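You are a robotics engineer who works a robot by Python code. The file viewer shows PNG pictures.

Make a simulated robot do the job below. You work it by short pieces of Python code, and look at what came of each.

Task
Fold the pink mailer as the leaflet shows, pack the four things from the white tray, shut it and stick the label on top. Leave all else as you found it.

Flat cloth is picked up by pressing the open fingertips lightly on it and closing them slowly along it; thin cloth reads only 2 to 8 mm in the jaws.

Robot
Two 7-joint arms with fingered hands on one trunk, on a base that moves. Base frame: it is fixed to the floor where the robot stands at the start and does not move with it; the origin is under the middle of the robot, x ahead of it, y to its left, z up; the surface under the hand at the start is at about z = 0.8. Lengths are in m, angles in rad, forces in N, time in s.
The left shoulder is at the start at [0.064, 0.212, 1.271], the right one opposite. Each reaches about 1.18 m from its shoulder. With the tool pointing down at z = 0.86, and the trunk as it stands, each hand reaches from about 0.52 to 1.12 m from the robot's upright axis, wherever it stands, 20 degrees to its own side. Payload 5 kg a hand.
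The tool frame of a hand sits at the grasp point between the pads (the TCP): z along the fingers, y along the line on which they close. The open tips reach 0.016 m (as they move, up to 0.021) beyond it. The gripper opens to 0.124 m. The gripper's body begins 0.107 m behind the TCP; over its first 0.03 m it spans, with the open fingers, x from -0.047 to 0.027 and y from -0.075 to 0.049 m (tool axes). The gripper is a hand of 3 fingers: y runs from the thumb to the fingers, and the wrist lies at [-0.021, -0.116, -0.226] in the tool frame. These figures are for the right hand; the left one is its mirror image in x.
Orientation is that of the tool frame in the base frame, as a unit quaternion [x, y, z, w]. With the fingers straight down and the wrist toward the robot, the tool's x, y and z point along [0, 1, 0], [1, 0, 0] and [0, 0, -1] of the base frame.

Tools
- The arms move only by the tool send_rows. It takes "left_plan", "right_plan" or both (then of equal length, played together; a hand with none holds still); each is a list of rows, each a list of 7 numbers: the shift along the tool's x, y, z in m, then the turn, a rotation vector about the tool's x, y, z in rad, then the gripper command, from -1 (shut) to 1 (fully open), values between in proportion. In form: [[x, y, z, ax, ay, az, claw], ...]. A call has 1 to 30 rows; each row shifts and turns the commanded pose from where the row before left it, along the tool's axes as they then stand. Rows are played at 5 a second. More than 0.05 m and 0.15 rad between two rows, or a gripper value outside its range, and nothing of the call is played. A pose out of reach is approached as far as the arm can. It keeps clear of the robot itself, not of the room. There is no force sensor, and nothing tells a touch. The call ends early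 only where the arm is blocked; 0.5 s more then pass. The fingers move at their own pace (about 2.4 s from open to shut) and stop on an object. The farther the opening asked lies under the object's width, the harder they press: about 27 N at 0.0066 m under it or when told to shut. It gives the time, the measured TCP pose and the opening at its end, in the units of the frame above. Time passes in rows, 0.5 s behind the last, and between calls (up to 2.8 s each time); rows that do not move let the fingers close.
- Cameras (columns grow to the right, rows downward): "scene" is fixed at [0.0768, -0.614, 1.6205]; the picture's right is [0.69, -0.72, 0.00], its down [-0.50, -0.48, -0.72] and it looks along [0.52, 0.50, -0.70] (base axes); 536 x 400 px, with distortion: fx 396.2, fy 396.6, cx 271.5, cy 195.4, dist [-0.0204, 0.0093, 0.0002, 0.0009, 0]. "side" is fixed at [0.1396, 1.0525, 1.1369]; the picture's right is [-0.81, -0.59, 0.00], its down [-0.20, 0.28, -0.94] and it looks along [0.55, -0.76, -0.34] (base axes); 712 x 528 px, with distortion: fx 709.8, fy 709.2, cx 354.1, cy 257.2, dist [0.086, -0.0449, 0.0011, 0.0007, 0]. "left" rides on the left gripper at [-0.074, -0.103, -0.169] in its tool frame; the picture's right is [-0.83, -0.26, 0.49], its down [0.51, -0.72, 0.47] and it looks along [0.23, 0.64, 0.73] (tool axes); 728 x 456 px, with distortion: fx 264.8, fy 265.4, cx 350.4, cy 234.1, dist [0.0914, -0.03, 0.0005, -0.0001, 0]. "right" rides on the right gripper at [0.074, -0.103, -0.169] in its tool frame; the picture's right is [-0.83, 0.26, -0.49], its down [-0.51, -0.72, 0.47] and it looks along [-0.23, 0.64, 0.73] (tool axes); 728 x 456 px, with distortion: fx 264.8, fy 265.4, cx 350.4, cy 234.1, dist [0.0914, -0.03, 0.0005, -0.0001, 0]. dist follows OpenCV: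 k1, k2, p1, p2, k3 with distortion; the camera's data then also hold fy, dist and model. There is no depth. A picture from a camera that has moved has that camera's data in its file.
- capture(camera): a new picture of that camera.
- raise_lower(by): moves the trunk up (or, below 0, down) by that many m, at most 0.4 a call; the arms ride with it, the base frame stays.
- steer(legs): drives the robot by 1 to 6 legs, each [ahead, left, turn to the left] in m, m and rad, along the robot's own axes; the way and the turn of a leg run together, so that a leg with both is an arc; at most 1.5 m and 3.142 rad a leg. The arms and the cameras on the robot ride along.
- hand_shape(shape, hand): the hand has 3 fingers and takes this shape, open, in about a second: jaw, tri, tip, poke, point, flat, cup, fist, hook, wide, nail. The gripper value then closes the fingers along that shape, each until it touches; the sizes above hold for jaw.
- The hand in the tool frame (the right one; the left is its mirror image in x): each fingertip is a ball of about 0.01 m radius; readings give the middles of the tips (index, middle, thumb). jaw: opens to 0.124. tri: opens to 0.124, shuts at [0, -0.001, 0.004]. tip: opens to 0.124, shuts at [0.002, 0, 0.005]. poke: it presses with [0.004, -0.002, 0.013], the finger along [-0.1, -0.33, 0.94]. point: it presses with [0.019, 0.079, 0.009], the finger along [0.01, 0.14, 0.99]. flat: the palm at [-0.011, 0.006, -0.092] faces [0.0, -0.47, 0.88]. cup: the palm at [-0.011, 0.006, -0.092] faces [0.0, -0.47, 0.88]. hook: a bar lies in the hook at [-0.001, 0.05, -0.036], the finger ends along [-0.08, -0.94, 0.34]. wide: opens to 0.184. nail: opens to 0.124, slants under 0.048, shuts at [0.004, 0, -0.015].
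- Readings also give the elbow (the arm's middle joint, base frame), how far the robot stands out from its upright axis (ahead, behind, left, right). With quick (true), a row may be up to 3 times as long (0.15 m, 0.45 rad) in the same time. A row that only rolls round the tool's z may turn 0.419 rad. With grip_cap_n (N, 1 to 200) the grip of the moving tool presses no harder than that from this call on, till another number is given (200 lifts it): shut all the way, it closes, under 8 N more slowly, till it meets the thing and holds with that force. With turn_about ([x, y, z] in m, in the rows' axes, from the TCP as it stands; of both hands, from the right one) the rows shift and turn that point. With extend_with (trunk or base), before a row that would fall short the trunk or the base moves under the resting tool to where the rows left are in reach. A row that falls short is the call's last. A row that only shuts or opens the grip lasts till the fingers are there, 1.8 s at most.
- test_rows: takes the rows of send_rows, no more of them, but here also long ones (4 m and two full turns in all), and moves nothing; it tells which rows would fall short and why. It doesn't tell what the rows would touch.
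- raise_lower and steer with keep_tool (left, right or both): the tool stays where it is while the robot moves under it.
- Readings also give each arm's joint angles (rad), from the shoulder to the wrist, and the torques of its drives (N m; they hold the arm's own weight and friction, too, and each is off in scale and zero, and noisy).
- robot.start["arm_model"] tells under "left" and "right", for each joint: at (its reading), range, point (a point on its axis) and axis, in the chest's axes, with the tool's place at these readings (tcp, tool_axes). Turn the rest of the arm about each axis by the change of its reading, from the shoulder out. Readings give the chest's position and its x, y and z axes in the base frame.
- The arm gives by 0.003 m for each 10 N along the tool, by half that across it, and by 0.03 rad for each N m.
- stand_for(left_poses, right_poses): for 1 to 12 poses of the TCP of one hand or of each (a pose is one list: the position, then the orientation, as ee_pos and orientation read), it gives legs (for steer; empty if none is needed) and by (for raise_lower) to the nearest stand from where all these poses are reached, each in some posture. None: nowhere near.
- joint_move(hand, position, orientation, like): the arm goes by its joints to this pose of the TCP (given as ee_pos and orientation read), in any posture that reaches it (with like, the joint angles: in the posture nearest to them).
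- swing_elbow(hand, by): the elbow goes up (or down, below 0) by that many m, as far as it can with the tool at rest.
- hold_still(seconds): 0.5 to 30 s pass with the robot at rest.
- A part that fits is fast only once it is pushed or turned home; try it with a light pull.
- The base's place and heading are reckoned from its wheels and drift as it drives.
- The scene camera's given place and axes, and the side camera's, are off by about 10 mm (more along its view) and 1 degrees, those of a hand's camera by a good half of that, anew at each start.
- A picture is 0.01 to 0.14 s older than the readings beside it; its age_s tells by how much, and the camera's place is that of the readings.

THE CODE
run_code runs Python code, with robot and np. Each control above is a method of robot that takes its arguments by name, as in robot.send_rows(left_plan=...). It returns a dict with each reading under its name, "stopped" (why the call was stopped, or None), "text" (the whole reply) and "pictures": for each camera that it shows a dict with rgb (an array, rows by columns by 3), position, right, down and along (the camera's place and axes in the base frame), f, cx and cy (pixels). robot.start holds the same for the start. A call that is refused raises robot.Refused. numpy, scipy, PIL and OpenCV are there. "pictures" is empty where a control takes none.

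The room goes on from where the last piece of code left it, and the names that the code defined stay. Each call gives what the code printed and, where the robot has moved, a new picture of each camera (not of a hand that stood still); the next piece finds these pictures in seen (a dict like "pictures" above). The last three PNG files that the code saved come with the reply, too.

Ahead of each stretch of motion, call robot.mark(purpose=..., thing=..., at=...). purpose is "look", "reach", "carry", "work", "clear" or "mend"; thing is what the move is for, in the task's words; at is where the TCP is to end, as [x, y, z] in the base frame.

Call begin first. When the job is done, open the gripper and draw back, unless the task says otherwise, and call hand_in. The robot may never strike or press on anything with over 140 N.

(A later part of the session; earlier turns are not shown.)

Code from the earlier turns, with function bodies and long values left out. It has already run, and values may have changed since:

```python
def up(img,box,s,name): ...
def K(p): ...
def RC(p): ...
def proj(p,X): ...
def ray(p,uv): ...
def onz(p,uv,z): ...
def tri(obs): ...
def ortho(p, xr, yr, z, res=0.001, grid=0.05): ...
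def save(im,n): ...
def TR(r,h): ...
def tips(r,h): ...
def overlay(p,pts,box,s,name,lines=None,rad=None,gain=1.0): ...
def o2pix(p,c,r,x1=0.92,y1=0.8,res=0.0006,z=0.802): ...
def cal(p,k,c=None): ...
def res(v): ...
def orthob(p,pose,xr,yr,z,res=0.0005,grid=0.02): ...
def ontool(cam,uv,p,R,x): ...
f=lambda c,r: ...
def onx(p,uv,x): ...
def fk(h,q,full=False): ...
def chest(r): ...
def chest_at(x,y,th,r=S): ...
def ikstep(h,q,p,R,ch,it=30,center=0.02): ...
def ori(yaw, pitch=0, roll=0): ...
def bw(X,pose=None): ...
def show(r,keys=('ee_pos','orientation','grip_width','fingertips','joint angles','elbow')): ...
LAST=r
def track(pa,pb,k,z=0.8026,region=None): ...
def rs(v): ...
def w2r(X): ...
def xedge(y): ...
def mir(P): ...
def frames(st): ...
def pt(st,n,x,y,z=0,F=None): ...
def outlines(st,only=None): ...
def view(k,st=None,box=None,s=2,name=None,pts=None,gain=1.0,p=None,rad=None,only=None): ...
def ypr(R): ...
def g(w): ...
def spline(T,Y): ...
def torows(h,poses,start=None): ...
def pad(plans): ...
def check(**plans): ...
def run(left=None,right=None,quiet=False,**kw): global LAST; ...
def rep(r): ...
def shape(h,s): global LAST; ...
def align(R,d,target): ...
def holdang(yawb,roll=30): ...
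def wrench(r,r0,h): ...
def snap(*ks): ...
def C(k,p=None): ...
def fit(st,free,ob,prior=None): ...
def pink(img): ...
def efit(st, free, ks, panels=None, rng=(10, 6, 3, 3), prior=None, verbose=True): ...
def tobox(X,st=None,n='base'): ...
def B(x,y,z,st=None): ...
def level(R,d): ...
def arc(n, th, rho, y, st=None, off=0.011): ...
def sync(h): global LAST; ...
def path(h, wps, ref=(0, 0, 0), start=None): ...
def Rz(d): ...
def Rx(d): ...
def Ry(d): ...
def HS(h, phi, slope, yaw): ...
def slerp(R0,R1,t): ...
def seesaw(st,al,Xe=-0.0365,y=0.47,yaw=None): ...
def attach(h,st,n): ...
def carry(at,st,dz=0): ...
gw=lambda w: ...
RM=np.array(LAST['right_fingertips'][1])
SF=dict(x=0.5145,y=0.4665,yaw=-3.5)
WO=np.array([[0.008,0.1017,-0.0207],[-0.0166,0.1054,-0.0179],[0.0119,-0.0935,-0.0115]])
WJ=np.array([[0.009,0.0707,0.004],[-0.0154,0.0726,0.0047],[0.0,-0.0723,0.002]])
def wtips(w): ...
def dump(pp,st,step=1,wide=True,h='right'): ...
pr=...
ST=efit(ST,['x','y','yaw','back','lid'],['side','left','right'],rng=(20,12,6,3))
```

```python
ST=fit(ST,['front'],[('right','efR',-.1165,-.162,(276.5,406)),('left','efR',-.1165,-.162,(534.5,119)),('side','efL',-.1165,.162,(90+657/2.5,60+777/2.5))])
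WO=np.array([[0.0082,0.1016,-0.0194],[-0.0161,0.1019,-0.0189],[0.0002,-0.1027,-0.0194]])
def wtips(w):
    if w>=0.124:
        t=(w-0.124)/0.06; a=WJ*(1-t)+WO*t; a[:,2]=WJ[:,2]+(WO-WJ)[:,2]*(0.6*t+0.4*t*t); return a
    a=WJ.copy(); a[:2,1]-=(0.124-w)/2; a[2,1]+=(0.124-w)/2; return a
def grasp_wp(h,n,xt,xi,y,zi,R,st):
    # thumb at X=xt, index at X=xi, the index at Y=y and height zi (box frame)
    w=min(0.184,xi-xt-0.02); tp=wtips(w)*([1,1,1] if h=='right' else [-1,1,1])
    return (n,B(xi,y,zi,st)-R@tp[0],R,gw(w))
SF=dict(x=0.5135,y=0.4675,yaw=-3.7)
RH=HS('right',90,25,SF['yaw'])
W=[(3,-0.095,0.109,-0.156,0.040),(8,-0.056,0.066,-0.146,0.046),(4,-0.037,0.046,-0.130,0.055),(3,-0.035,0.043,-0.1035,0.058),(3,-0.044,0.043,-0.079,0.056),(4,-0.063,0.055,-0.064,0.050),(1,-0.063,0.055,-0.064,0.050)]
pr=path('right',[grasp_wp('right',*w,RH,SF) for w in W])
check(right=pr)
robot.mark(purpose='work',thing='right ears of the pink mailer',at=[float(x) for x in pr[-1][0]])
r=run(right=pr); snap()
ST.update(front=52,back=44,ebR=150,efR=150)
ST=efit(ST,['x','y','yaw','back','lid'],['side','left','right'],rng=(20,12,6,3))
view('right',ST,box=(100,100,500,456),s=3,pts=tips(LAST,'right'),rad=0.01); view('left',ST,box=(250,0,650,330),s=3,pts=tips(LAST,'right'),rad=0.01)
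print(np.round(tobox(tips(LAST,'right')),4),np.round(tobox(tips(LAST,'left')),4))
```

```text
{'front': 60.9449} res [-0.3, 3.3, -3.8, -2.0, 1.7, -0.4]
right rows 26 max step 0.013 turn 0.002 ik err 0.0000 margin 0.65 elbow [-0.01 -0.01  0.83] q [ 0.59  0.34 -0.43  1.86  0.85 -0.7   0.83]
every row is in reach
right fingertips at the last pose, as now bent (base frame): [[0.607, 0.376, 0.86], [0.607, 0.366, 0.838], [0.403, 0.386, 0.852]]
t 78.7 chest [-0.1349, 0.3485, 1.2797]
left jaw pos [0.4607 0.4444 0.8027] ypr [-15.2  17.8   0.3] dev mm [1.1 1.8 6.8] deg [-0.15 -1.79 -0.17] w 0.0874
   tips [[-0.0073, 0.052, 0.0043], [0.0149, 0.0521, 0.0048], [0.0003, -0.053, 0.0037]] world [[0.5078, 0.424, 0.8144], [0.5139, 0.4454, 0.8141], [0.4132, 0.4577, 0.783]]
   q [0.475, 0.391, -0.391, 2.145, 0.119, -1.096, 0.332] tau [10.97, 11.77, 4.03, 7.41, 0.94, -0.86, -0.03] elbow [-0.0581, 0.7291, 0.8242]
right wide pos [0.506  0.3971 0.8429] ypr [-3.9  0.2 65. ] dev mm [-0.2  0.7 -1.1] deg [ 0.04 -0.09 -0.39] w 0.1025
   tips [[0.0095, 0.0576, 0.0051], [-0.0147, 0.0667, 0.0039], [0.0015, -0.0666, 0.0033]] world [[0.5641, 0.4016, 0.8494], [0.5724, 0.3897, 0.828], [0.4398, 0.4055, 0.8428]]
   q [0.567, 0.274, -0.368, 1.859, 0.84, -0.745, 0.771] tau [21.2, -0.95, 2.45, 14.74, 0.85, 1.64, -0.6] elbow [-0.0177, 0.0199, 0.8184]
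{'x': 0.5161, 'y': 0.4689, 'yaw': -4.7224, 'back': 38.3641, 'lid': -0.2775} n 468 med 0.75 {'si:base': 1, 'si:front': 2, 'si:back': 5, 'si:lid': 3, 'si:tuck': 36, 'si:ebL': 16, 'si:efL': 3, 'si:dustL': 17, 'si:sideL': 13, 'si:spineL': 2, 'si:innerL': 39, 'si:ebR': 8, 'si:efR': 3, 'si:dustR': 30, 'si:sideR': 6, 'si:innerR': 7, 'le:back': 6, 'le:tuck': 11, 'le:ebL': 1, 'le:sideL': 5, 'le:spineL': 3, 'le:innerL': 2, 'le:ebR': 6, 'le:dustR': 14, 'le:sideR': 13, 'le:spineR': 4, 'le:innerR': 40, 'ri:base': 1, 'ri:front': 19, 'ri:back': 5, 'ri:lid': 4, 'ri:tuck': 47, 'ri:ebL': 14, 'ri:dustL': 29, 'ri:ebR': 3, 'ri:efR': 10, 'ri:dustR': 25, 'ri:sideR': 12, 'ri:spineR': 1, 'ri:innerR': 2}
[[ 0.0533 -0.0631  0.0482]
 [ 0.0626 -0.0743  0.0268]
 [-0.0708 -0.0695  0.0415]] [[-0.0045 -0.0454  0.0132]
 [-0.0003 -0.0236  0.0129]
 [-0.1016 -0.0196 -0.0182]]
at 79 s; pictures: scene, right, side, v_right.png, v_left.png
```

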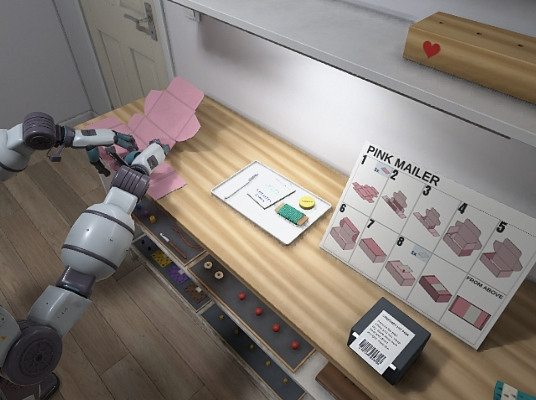

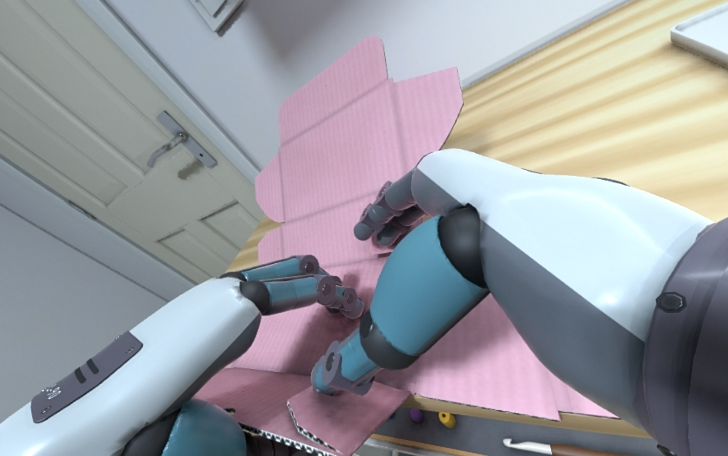

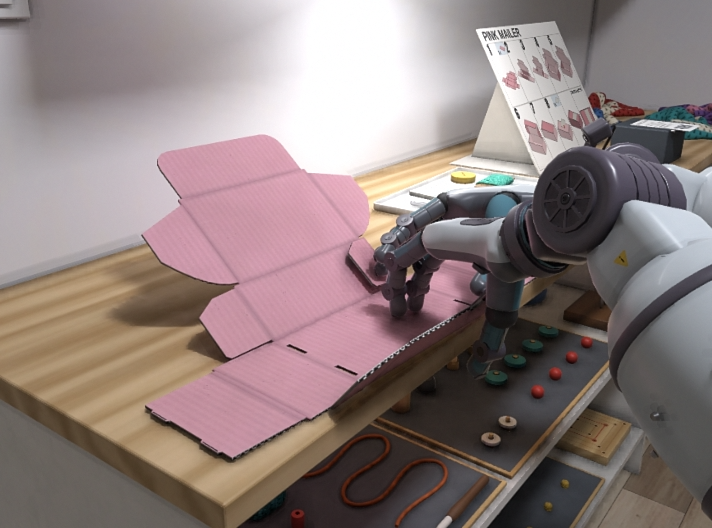

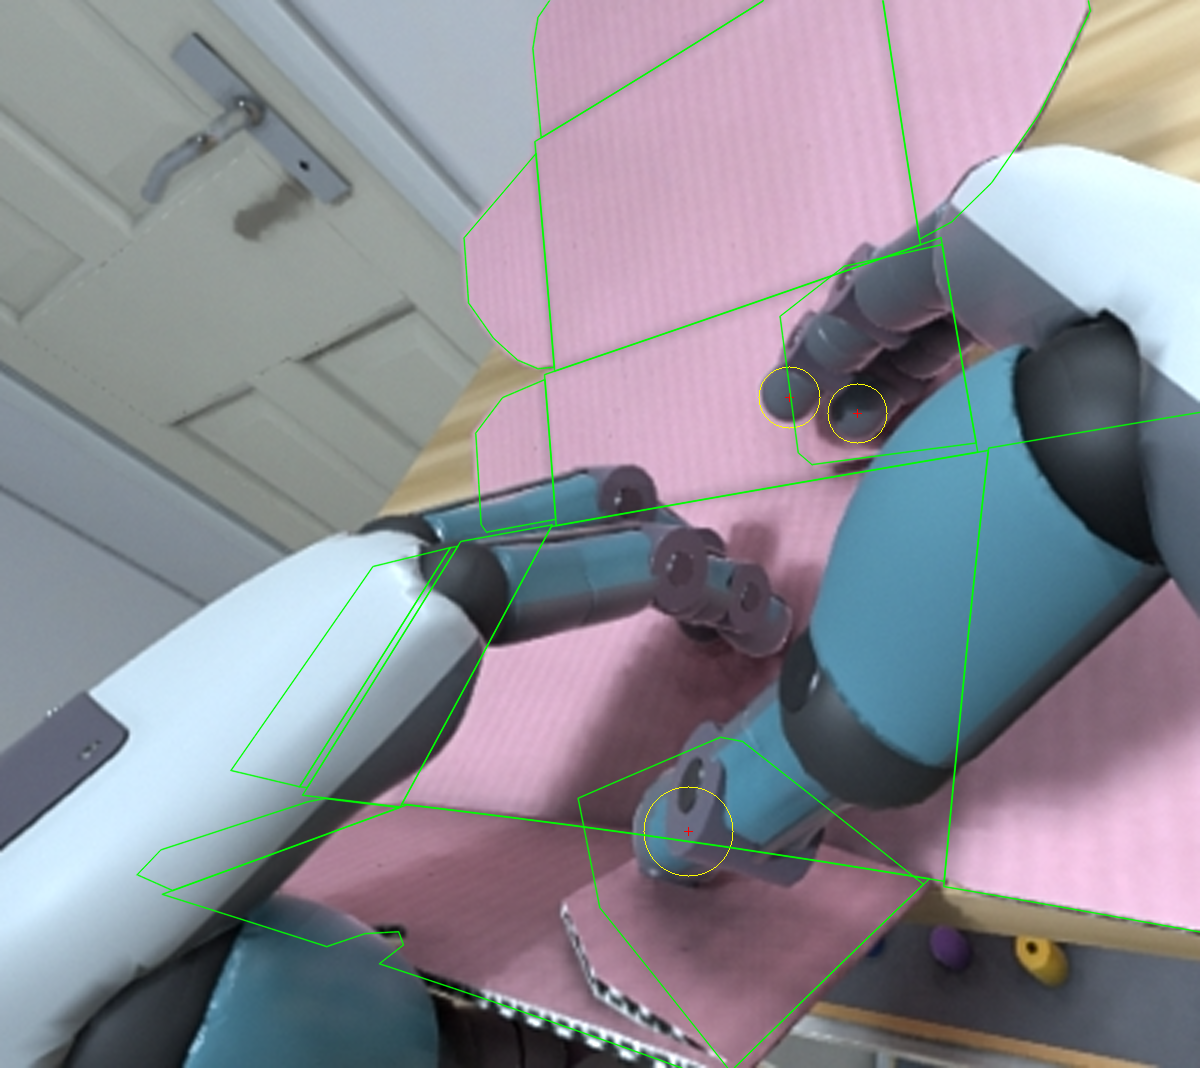

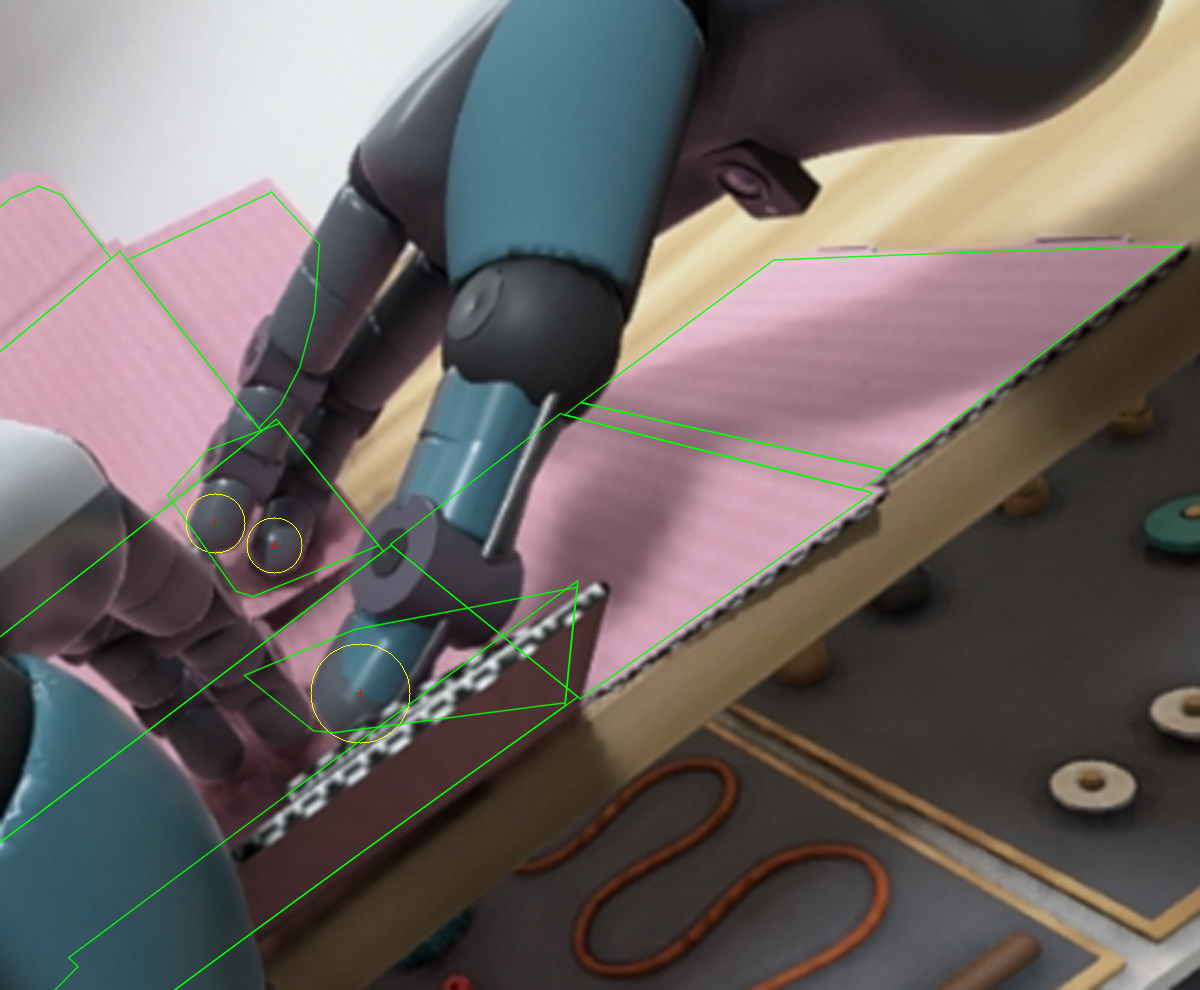

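```python
SF=dict(x=0.5155,y=0.4688,yaw=-4.4)
RH=HS('right',90,25,SF['yaw'])
W=[(3,-0.044,0.046,-0.084,0.055),(3,-0.042,0.048,-0.118,0.055),(2,-0.046,0.056,-0.134,0.052),(9,-0.092,0.112,-0.136,0.036)]
pr=path('right',[grasp_wp('right',*w,RH,SF) for w in W])
robot.mark(purpose='reach',thing='long walls of the pink mailer',at=[float(x) for x in pr[-1][0]])
r=run(right=pr); snap()
ST.update(front=56,back=46,ebR=88,efR=88)
ST=efit(ST,['x','y','yaw','back','lid'],['side','left','right'],rng=(20,12,6,3))
view('right',ST,box=(100,100,500,456),s=3,pts=tips(LAST,'right'),rad=0.01); view('left',ST,box=(250,0,650,330),s=3,pts=tips(LAST,'right'),rad=0.01)
print(np.round(tobox(tips(LAST,'right')),4),np.round(tobox(tips(LAST,'left')),4))
```

```text
t 82.9 chest [-0.1353, 0.3487, 1.2797]
left jaw pos [0.4599 0.4439 0.8013] ypr [-15.2  17.7   0.4] dev mm [0.3 1.3 5.4] deg [-0.06 -1.72 -0.16] w 0.0866
   tips [[-0.0091, 0.0518, 0.0057], [0.0151, 0.0531, 0.0045], [0.0003, -0.053, 0.0037]] world [[0.5068, 0.4217, 0.8115], [0.514, 0.4448, 0.8132], [0.4124, 0.4572, 0.7817]]
   q [0.476, 0.391, -0.391, 2.143, 0.12, -1.096, 0.332] tau [11.36, 12.43, 3.41, 8.46, 1.02, -1.03, -0.1] elbow [-0.0605, 0.7259, 0.8251]
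right wide pos [0.5174 0.3473 0.8227] ypr [-3.   1.7 65.1] dev mm [0.9 0.8 1.8] deg [ 0.06 -0.73 -0.19] w 0.1266
   tips [[0.0084, 0.073, 0.0027], [-0.014, 0.0765, 0.0038], [-0.0001, -0.0716, 0.0019]] world [[0.5906, 0.3474, 0.8301], [0.5936, 0.3387, 0.8094], [0.4462, 0.3547, 0.8209]]
   q [0.559, 0.351, -0.344, 1.808, 0.984, -0.684, 0.668] tau [19.71, 3.79, 3.33, 13.46, 0.35, 1.35, -0.51] elbow [-0.0226, -0.0193, 0.828]
{'x': 0.5162, 'y': 0.4684, 'yaw': -4.6842, 'back': 37.0707, 'lid': 1.6062} n 551 med 0.98 {'si:base': 3, 'si:front': 2, 'si:lid': 2, 'si:tuck': 37, 'si:ebL': 16, 'si:efL': 2, 'si:dustL': 16, 'si:sideL': 11, 'si:spineL': 2, 'si:innerL': 38, 'si:ebR': 16, 'si:efR': 1, 'si:dustR': 28, 'si:sideR': 5, 'si:innerR': 9, 'le:back': 2, 'le:lid': 1, 'le:tuck': 42, 'le:sideL': 6, 'le:spineL': 1, 'le:ebR': 10, 'le:efR': 7, 'le:dustR': 27, 'le:sideR': 20, 'le:spineR': 4, 'le:innerR': 28, 'ri:front': 31, 'ri:back': 11, 'ri:lid': 4, 'ri:tuck': 46, 'ri:ebL': 11, 'ri:efL': 7, 'ri:dustL': 29, 'ri:innerL': 9, 'ri:ebR': 9, 'ri:efR': 8, 'ri:dustR': 29, 'ri:sideR': 10, 'ri:spineR': 1, 'ri:innerR': 10}
[[ 0.084  -0.1145  0.0289]
 [ 0.0877 -0.1229  0.0081]
 [-0.0605 -0.119   0.0197]] [[-0.0056 -0.0473  0.0103]
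 [-0.0003 -0.0237  0.012 ]
 [-0.1026 -0.0196 -0.0196]]
at 83 s; pictures: scene, right, side, v_right.png, v_left.png
```

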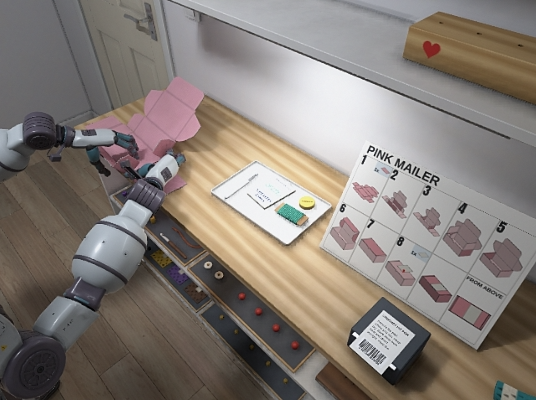

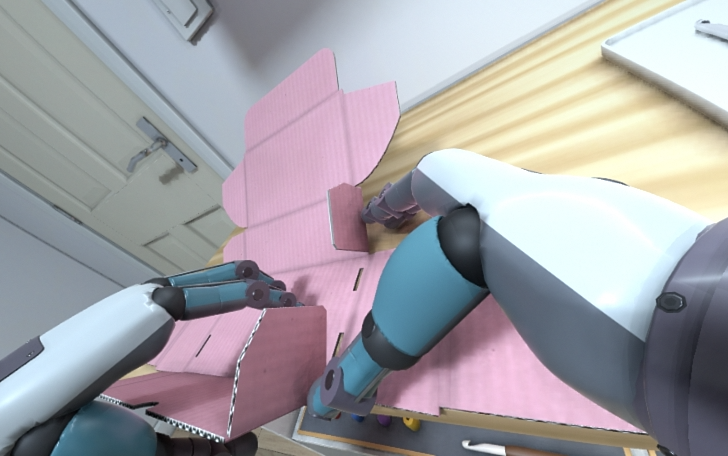

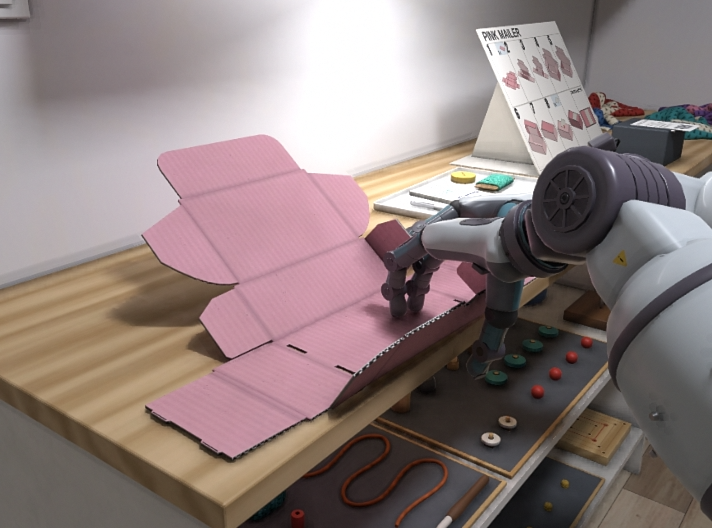

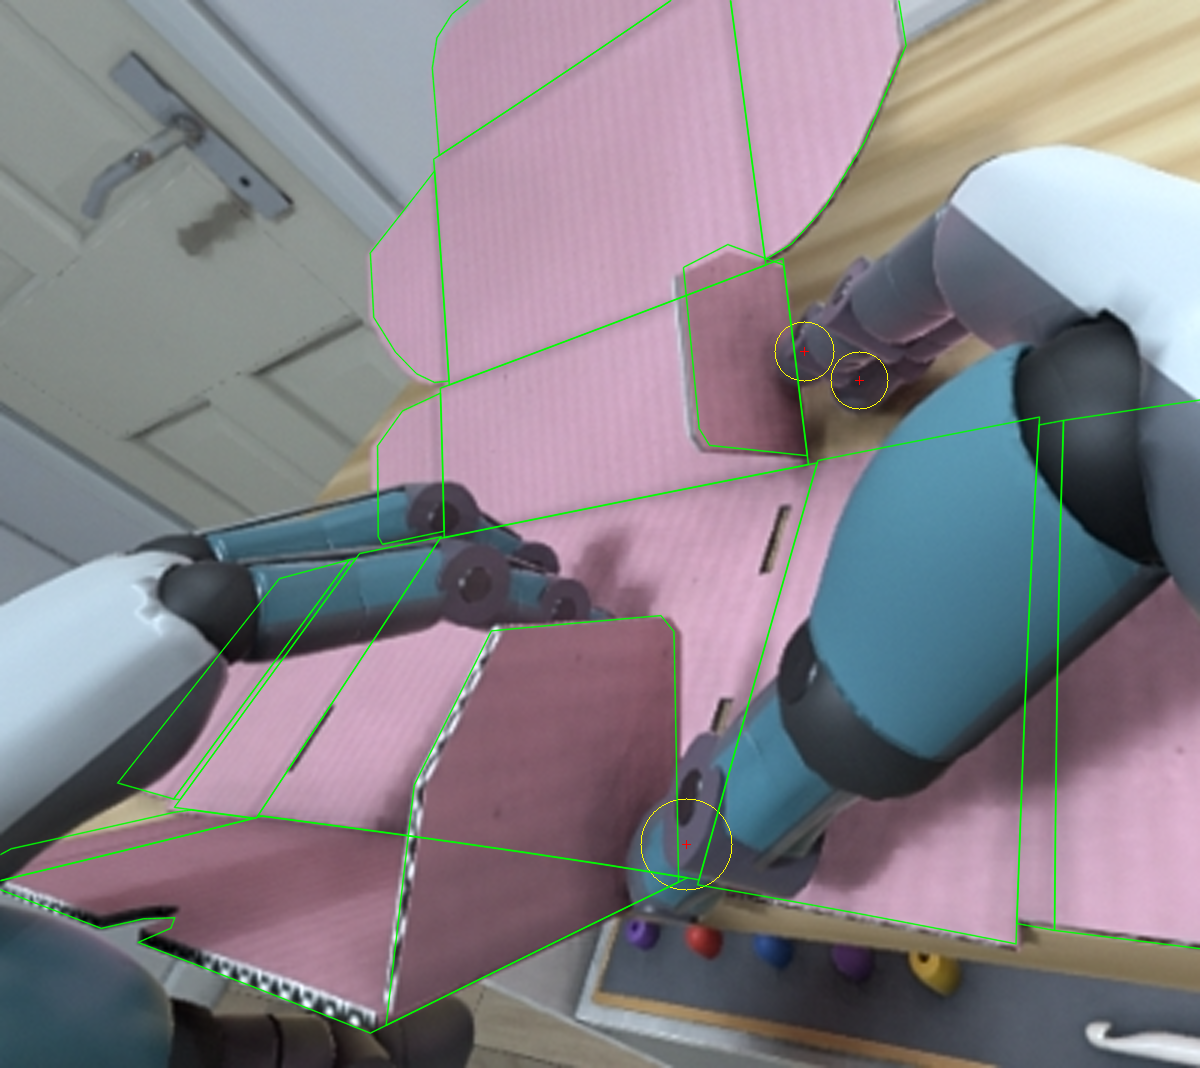

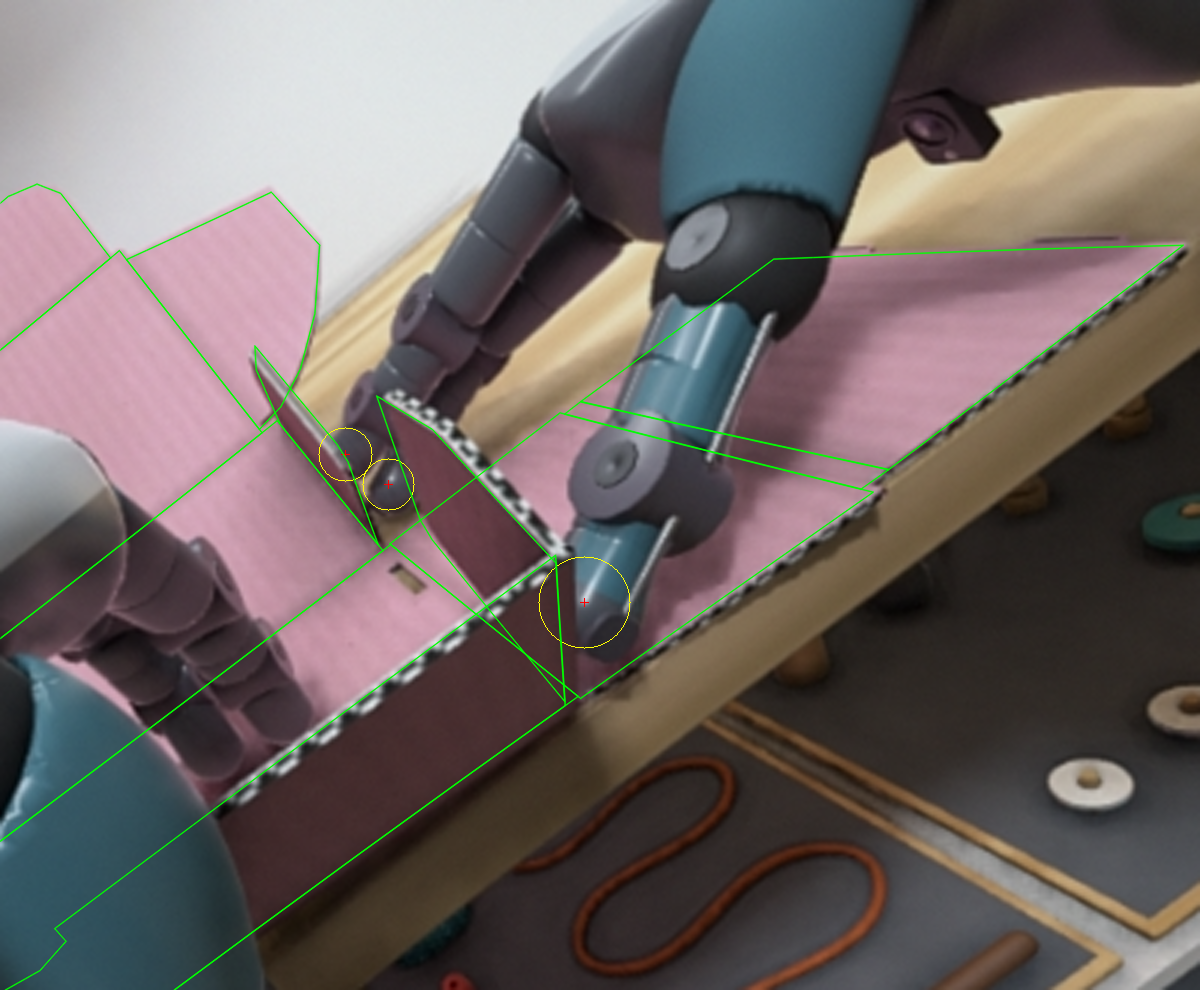

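```python
r=robot.capture(camera='right'); print(r['text'][:900])
```

```text
taken
at 84 s; pictures: none, as the robot has not moved
```

```python
print(r.keys())
t=robot.test_rows(right_plan=[[0,0,0,0,0,0,1.0]]); print(t['text']); print(t.keys())
snap(); view('left',ST,box=(250,0,728,330),s=2.6); view('right',ST,box=(100,100,600,456),s=2.6);
```

```text
dict_keys(['stopped', 'text', 'taken', 'pictures'])
every row is in reach
right fingertips at the last pose, as now bent (base frame): [[0.617, 0.325, 0.836], [0.618, 0.314, 0.814], [0.414, 0.338, 0.828]]
dict_keys(['stopped', 'text', 'every row is in reach', 'right fingertips at the last pose, as now bent (base frame)', 'pictures'])
at 84 s; pictures: scene, right, side, v_left.png, v_right.png
```

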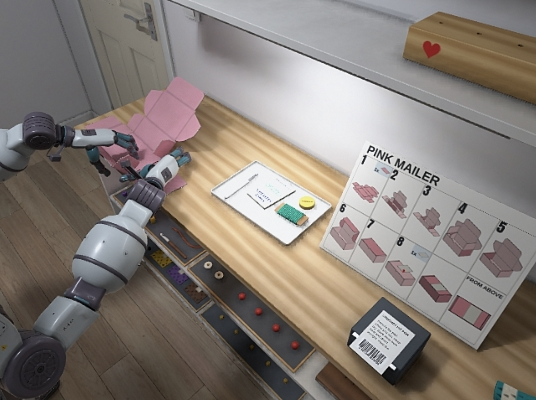

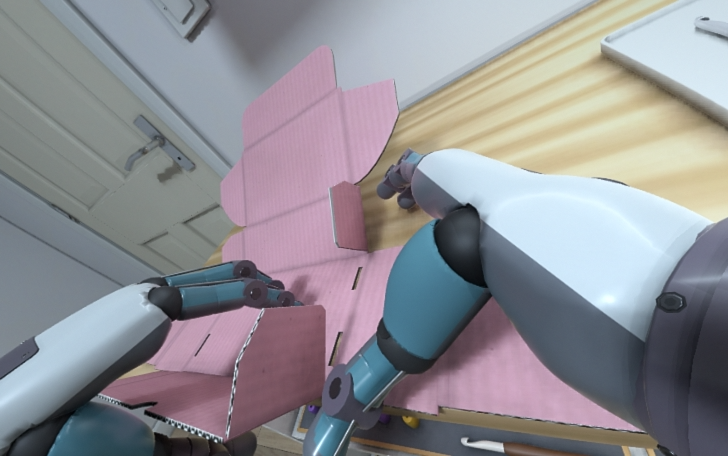

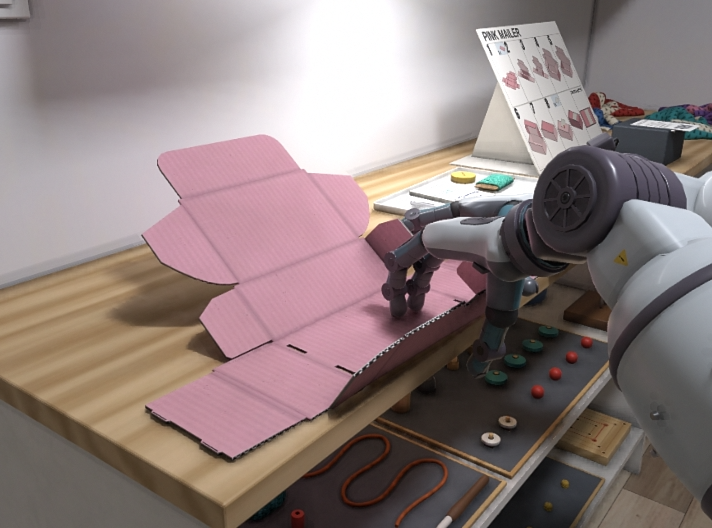

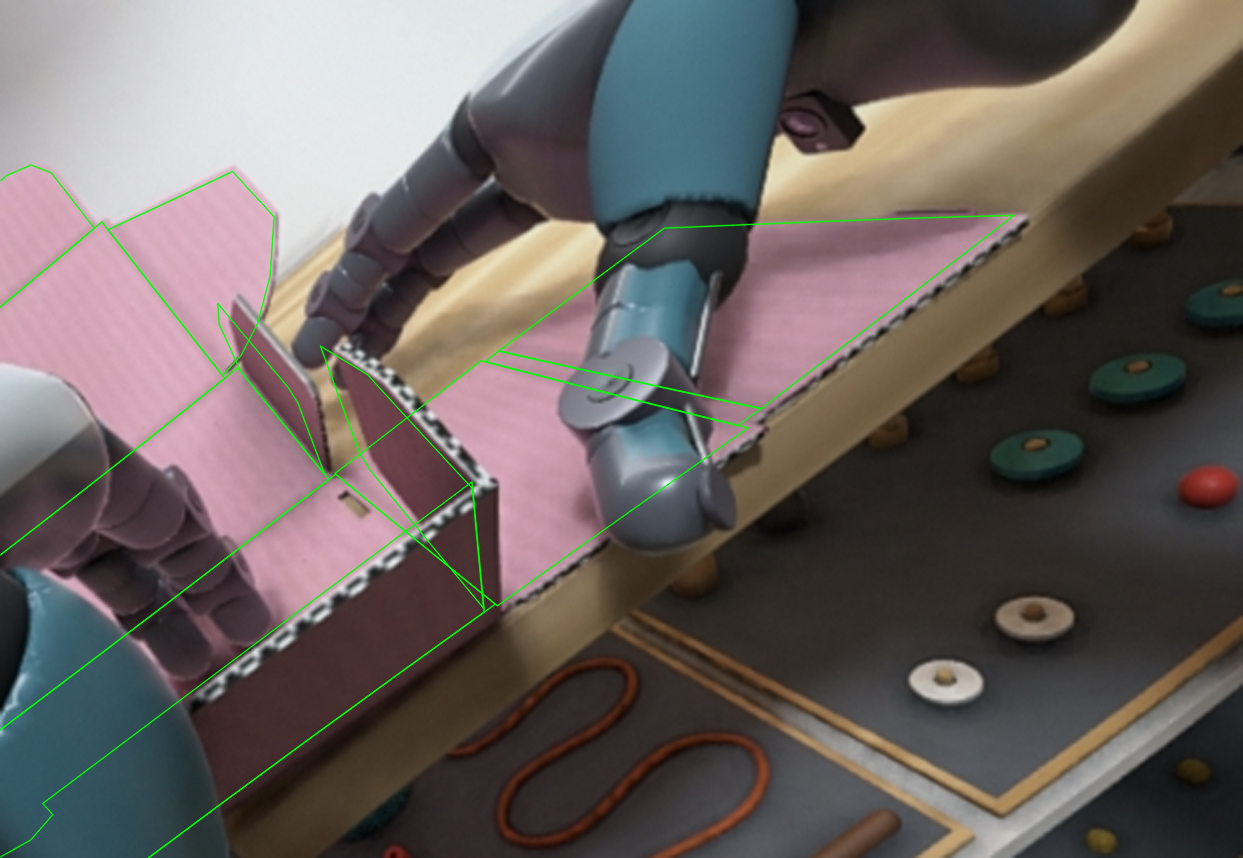

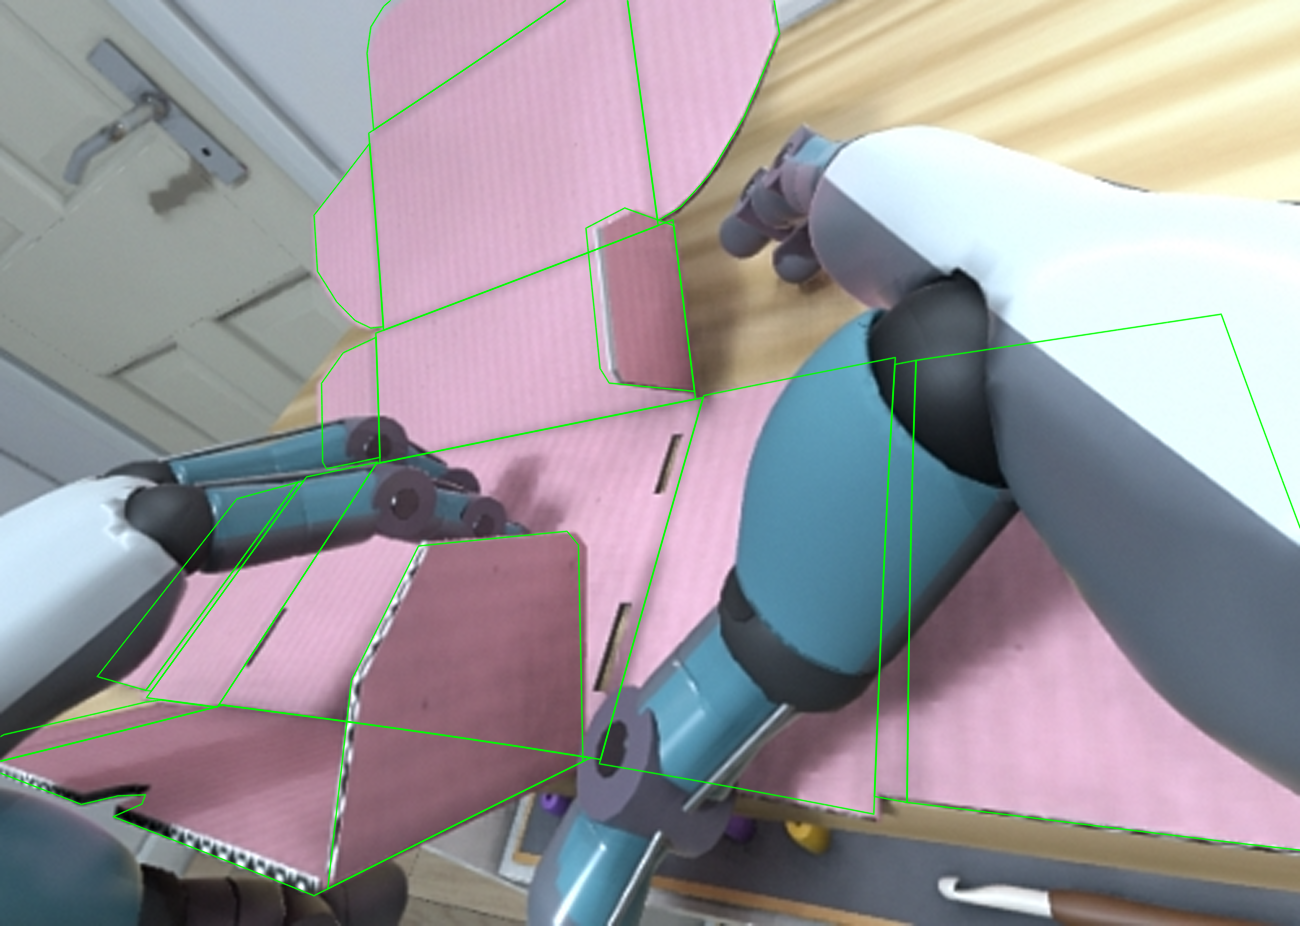

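```python
SF=dict(x=0.516,y=0.468,yaw=-4.7)
def wpI(n,X,Y,Z,dy,gq,h='right',phi=90,slope=25,w=0.184,st=None):
    st=st or SF; R=HS(h,phi,slope,st['yaw']+dy); tp=wtips(w)*([1,1,1] if h=='right' else [-1,1,1])
    return (n,B(X,Y,Z,st)-R@tp[0],R,gq)
pr=path('right',[wpI(3,0.130,-0.120,0.036,9,1),wpI(2,0.128,-0.093,0.036,10,1),wpI(3,0.104,-0.095,0.042,6,1),wpI(4,0.0995,-0.099,0.050,-6,1)])
dump(pr,SF,2)
pr+= [(pr[-1][0],pr[-1][1],-1.0)]*2
print(np.round(tobox(pr[-1][0]+WJ@pr[-1][1].T,SF),3))
robot.mark(purpose='work',thing='long walls of the pink mailer',at=[float(x) for x in pr[-1][0]])
r=run(right=pr,grip_cap_n=10); snap()
ST.update(front=90,back=90,ebR=81,efR=88,lid=0)
ST=efit(ST,['x','y','yaw','back','lid'],['side','left','right'],rng=(20,12,6,3))
view('right',ST,box=(100,100,600,456),s=2.6,pts=tips(LAST,'right'),rad=0.01); view('left',ST,box=(250,0,728,330),s=2.6,pts=tips(LAST,'right'),rad=0.01); view('side',ST,box=(90,60,660,470),s=2.5)
print(np.round(tobox(tips(LAST,'right')),4),np.round(tobox(tips(LAST,'left')),4))
```

```text
[[0.118, -0.13, 0.035], [0.119, -0.14, 0.013], [-0.086, -0.144, 0.028]]
[[0.13, -0.12, 0.035], [0.132, -0.13, 0.013], [-0.071, -0.155, 0.028]]
[[0.128, -0.093, 0.035], [0.13, -0.103, 0.013], [-0.073, -0.132, 0.028]]
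[[0.11, -0.093, 0.039], [0.112, -0.103, 0.017], [-0.092, -0.125, 0.032]]
[[0.103, -0.096, 0.044], [0.104, -0.106, 0.021], [-0.1, -0.111, 0.036]]
[[0.101, -0.098, 0.048], [0.1, -0.108, 0.026], [-0.103, -0.088, 0.041]]
[[0.1, -0.099, 0.049], [0.099, -0.109, 0.027], [-0.104, -0.081, 0.042]]
[[ 0.071 -0.074  0.04 ]
 [ 0.072 -0.084  0.018]
 [-0.072 -0.065  0.033]]
t 87.1 chest [-0.1356, 0.3469, 1.2796]
left jaw pos [0.461  0.4442 0.8019] ypr [-14.9  17.5   0.3] dev mm [1.4 1.6 6. ] deg [-0.08 -1.54  0.08] w 0.0865
   tips [[-0.0091, 0.0518, 0.0057], [0.0166, 0.0527, 0.0052], [0.0003, -0.053, 0.0037]] world [[0.508, 0.4222, 0.812], [0.5153, 0.4468, 0.8129], [0.4133, 0.4573, 0.7824]]
   q [0.476, 0.389, -0.389, 2.145, 0.115, -1.1, 0.333] tau [10.89, 10.36, 0.71, 8.13, 1.88, -0.79, 0.06] elbow [-0.0586, 0.7279, 0.8251]
right wide pos [0.5102 0.3923 0.8342] ypr [-10.4  -0.3  65.3] dev mm [ 0.4 -1.6 -0.7] deg [0.31 0.08 0.57] w 0.1763
   tips [[0.0084, 0.1005, -0.019], [-0.0155, 0.0906, -0.0076], [-0.0026, -0.1014, -0.0178]] world [[0.6067, 0.3611, 0.8495], [0.597, 0.3632, 0.8231], [0.4074, 0.3931, 0.8395]]
   q [0.517, 0.23, -0.344, 1.881, 0.689, -0.712, 0.869] tau [22.91, -5.69, -1.75, 16.61, 1.04, 2.89, -0.57] elbow [-0.0398, 0.0375, 0.8064]
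{'x': 0.5123, 'y': 0.4774, 'yaw': -9.2209, 'back': 45.7085, 'lid': 42.2854} n 219 med 1.26 {'si:base': 1, 'si:tuck': 15, 'si:ebL': 7, 'si:dustL': 3, 'si:innerL': 14, 'si:ebR': 3, 'si:efR': 3, 'si:dustR': 12, 'si:sideR': 5, 'si:spineR': 2, 'si:innerR': 10, 'le:ebR': 3, 'le:dustR': 13, 'le:sideR': 15, 'le:spineR': 1, 'le:innerR': 31, 'ri:base': 17, 'ri:front': 19, 'ri:back': 6, 'ri:ebL': 6, 'ri:efL': 2, 'ri:sideL': 2, 'ri:ebR': 8, 'ri:dustR': 9, 'ri:sideR': 5, 'ri:spineR': 1, 'ri:innerR': 6}
[[ 0.1119 -0.0997  0.0483]
 [ 0.1019 -0.0992  0.0218]
 [-0.0901 -0.1     0.0383]] [[ 0.0046 -0.0552  0.0107]
 [ 0.0079 -0.0297  0.0116]
 [-0.0945 -0.0357 -0.0188]]
at 87 s; pictures: scene, right, side, v_right.png, v_left.png, v_side.png
```

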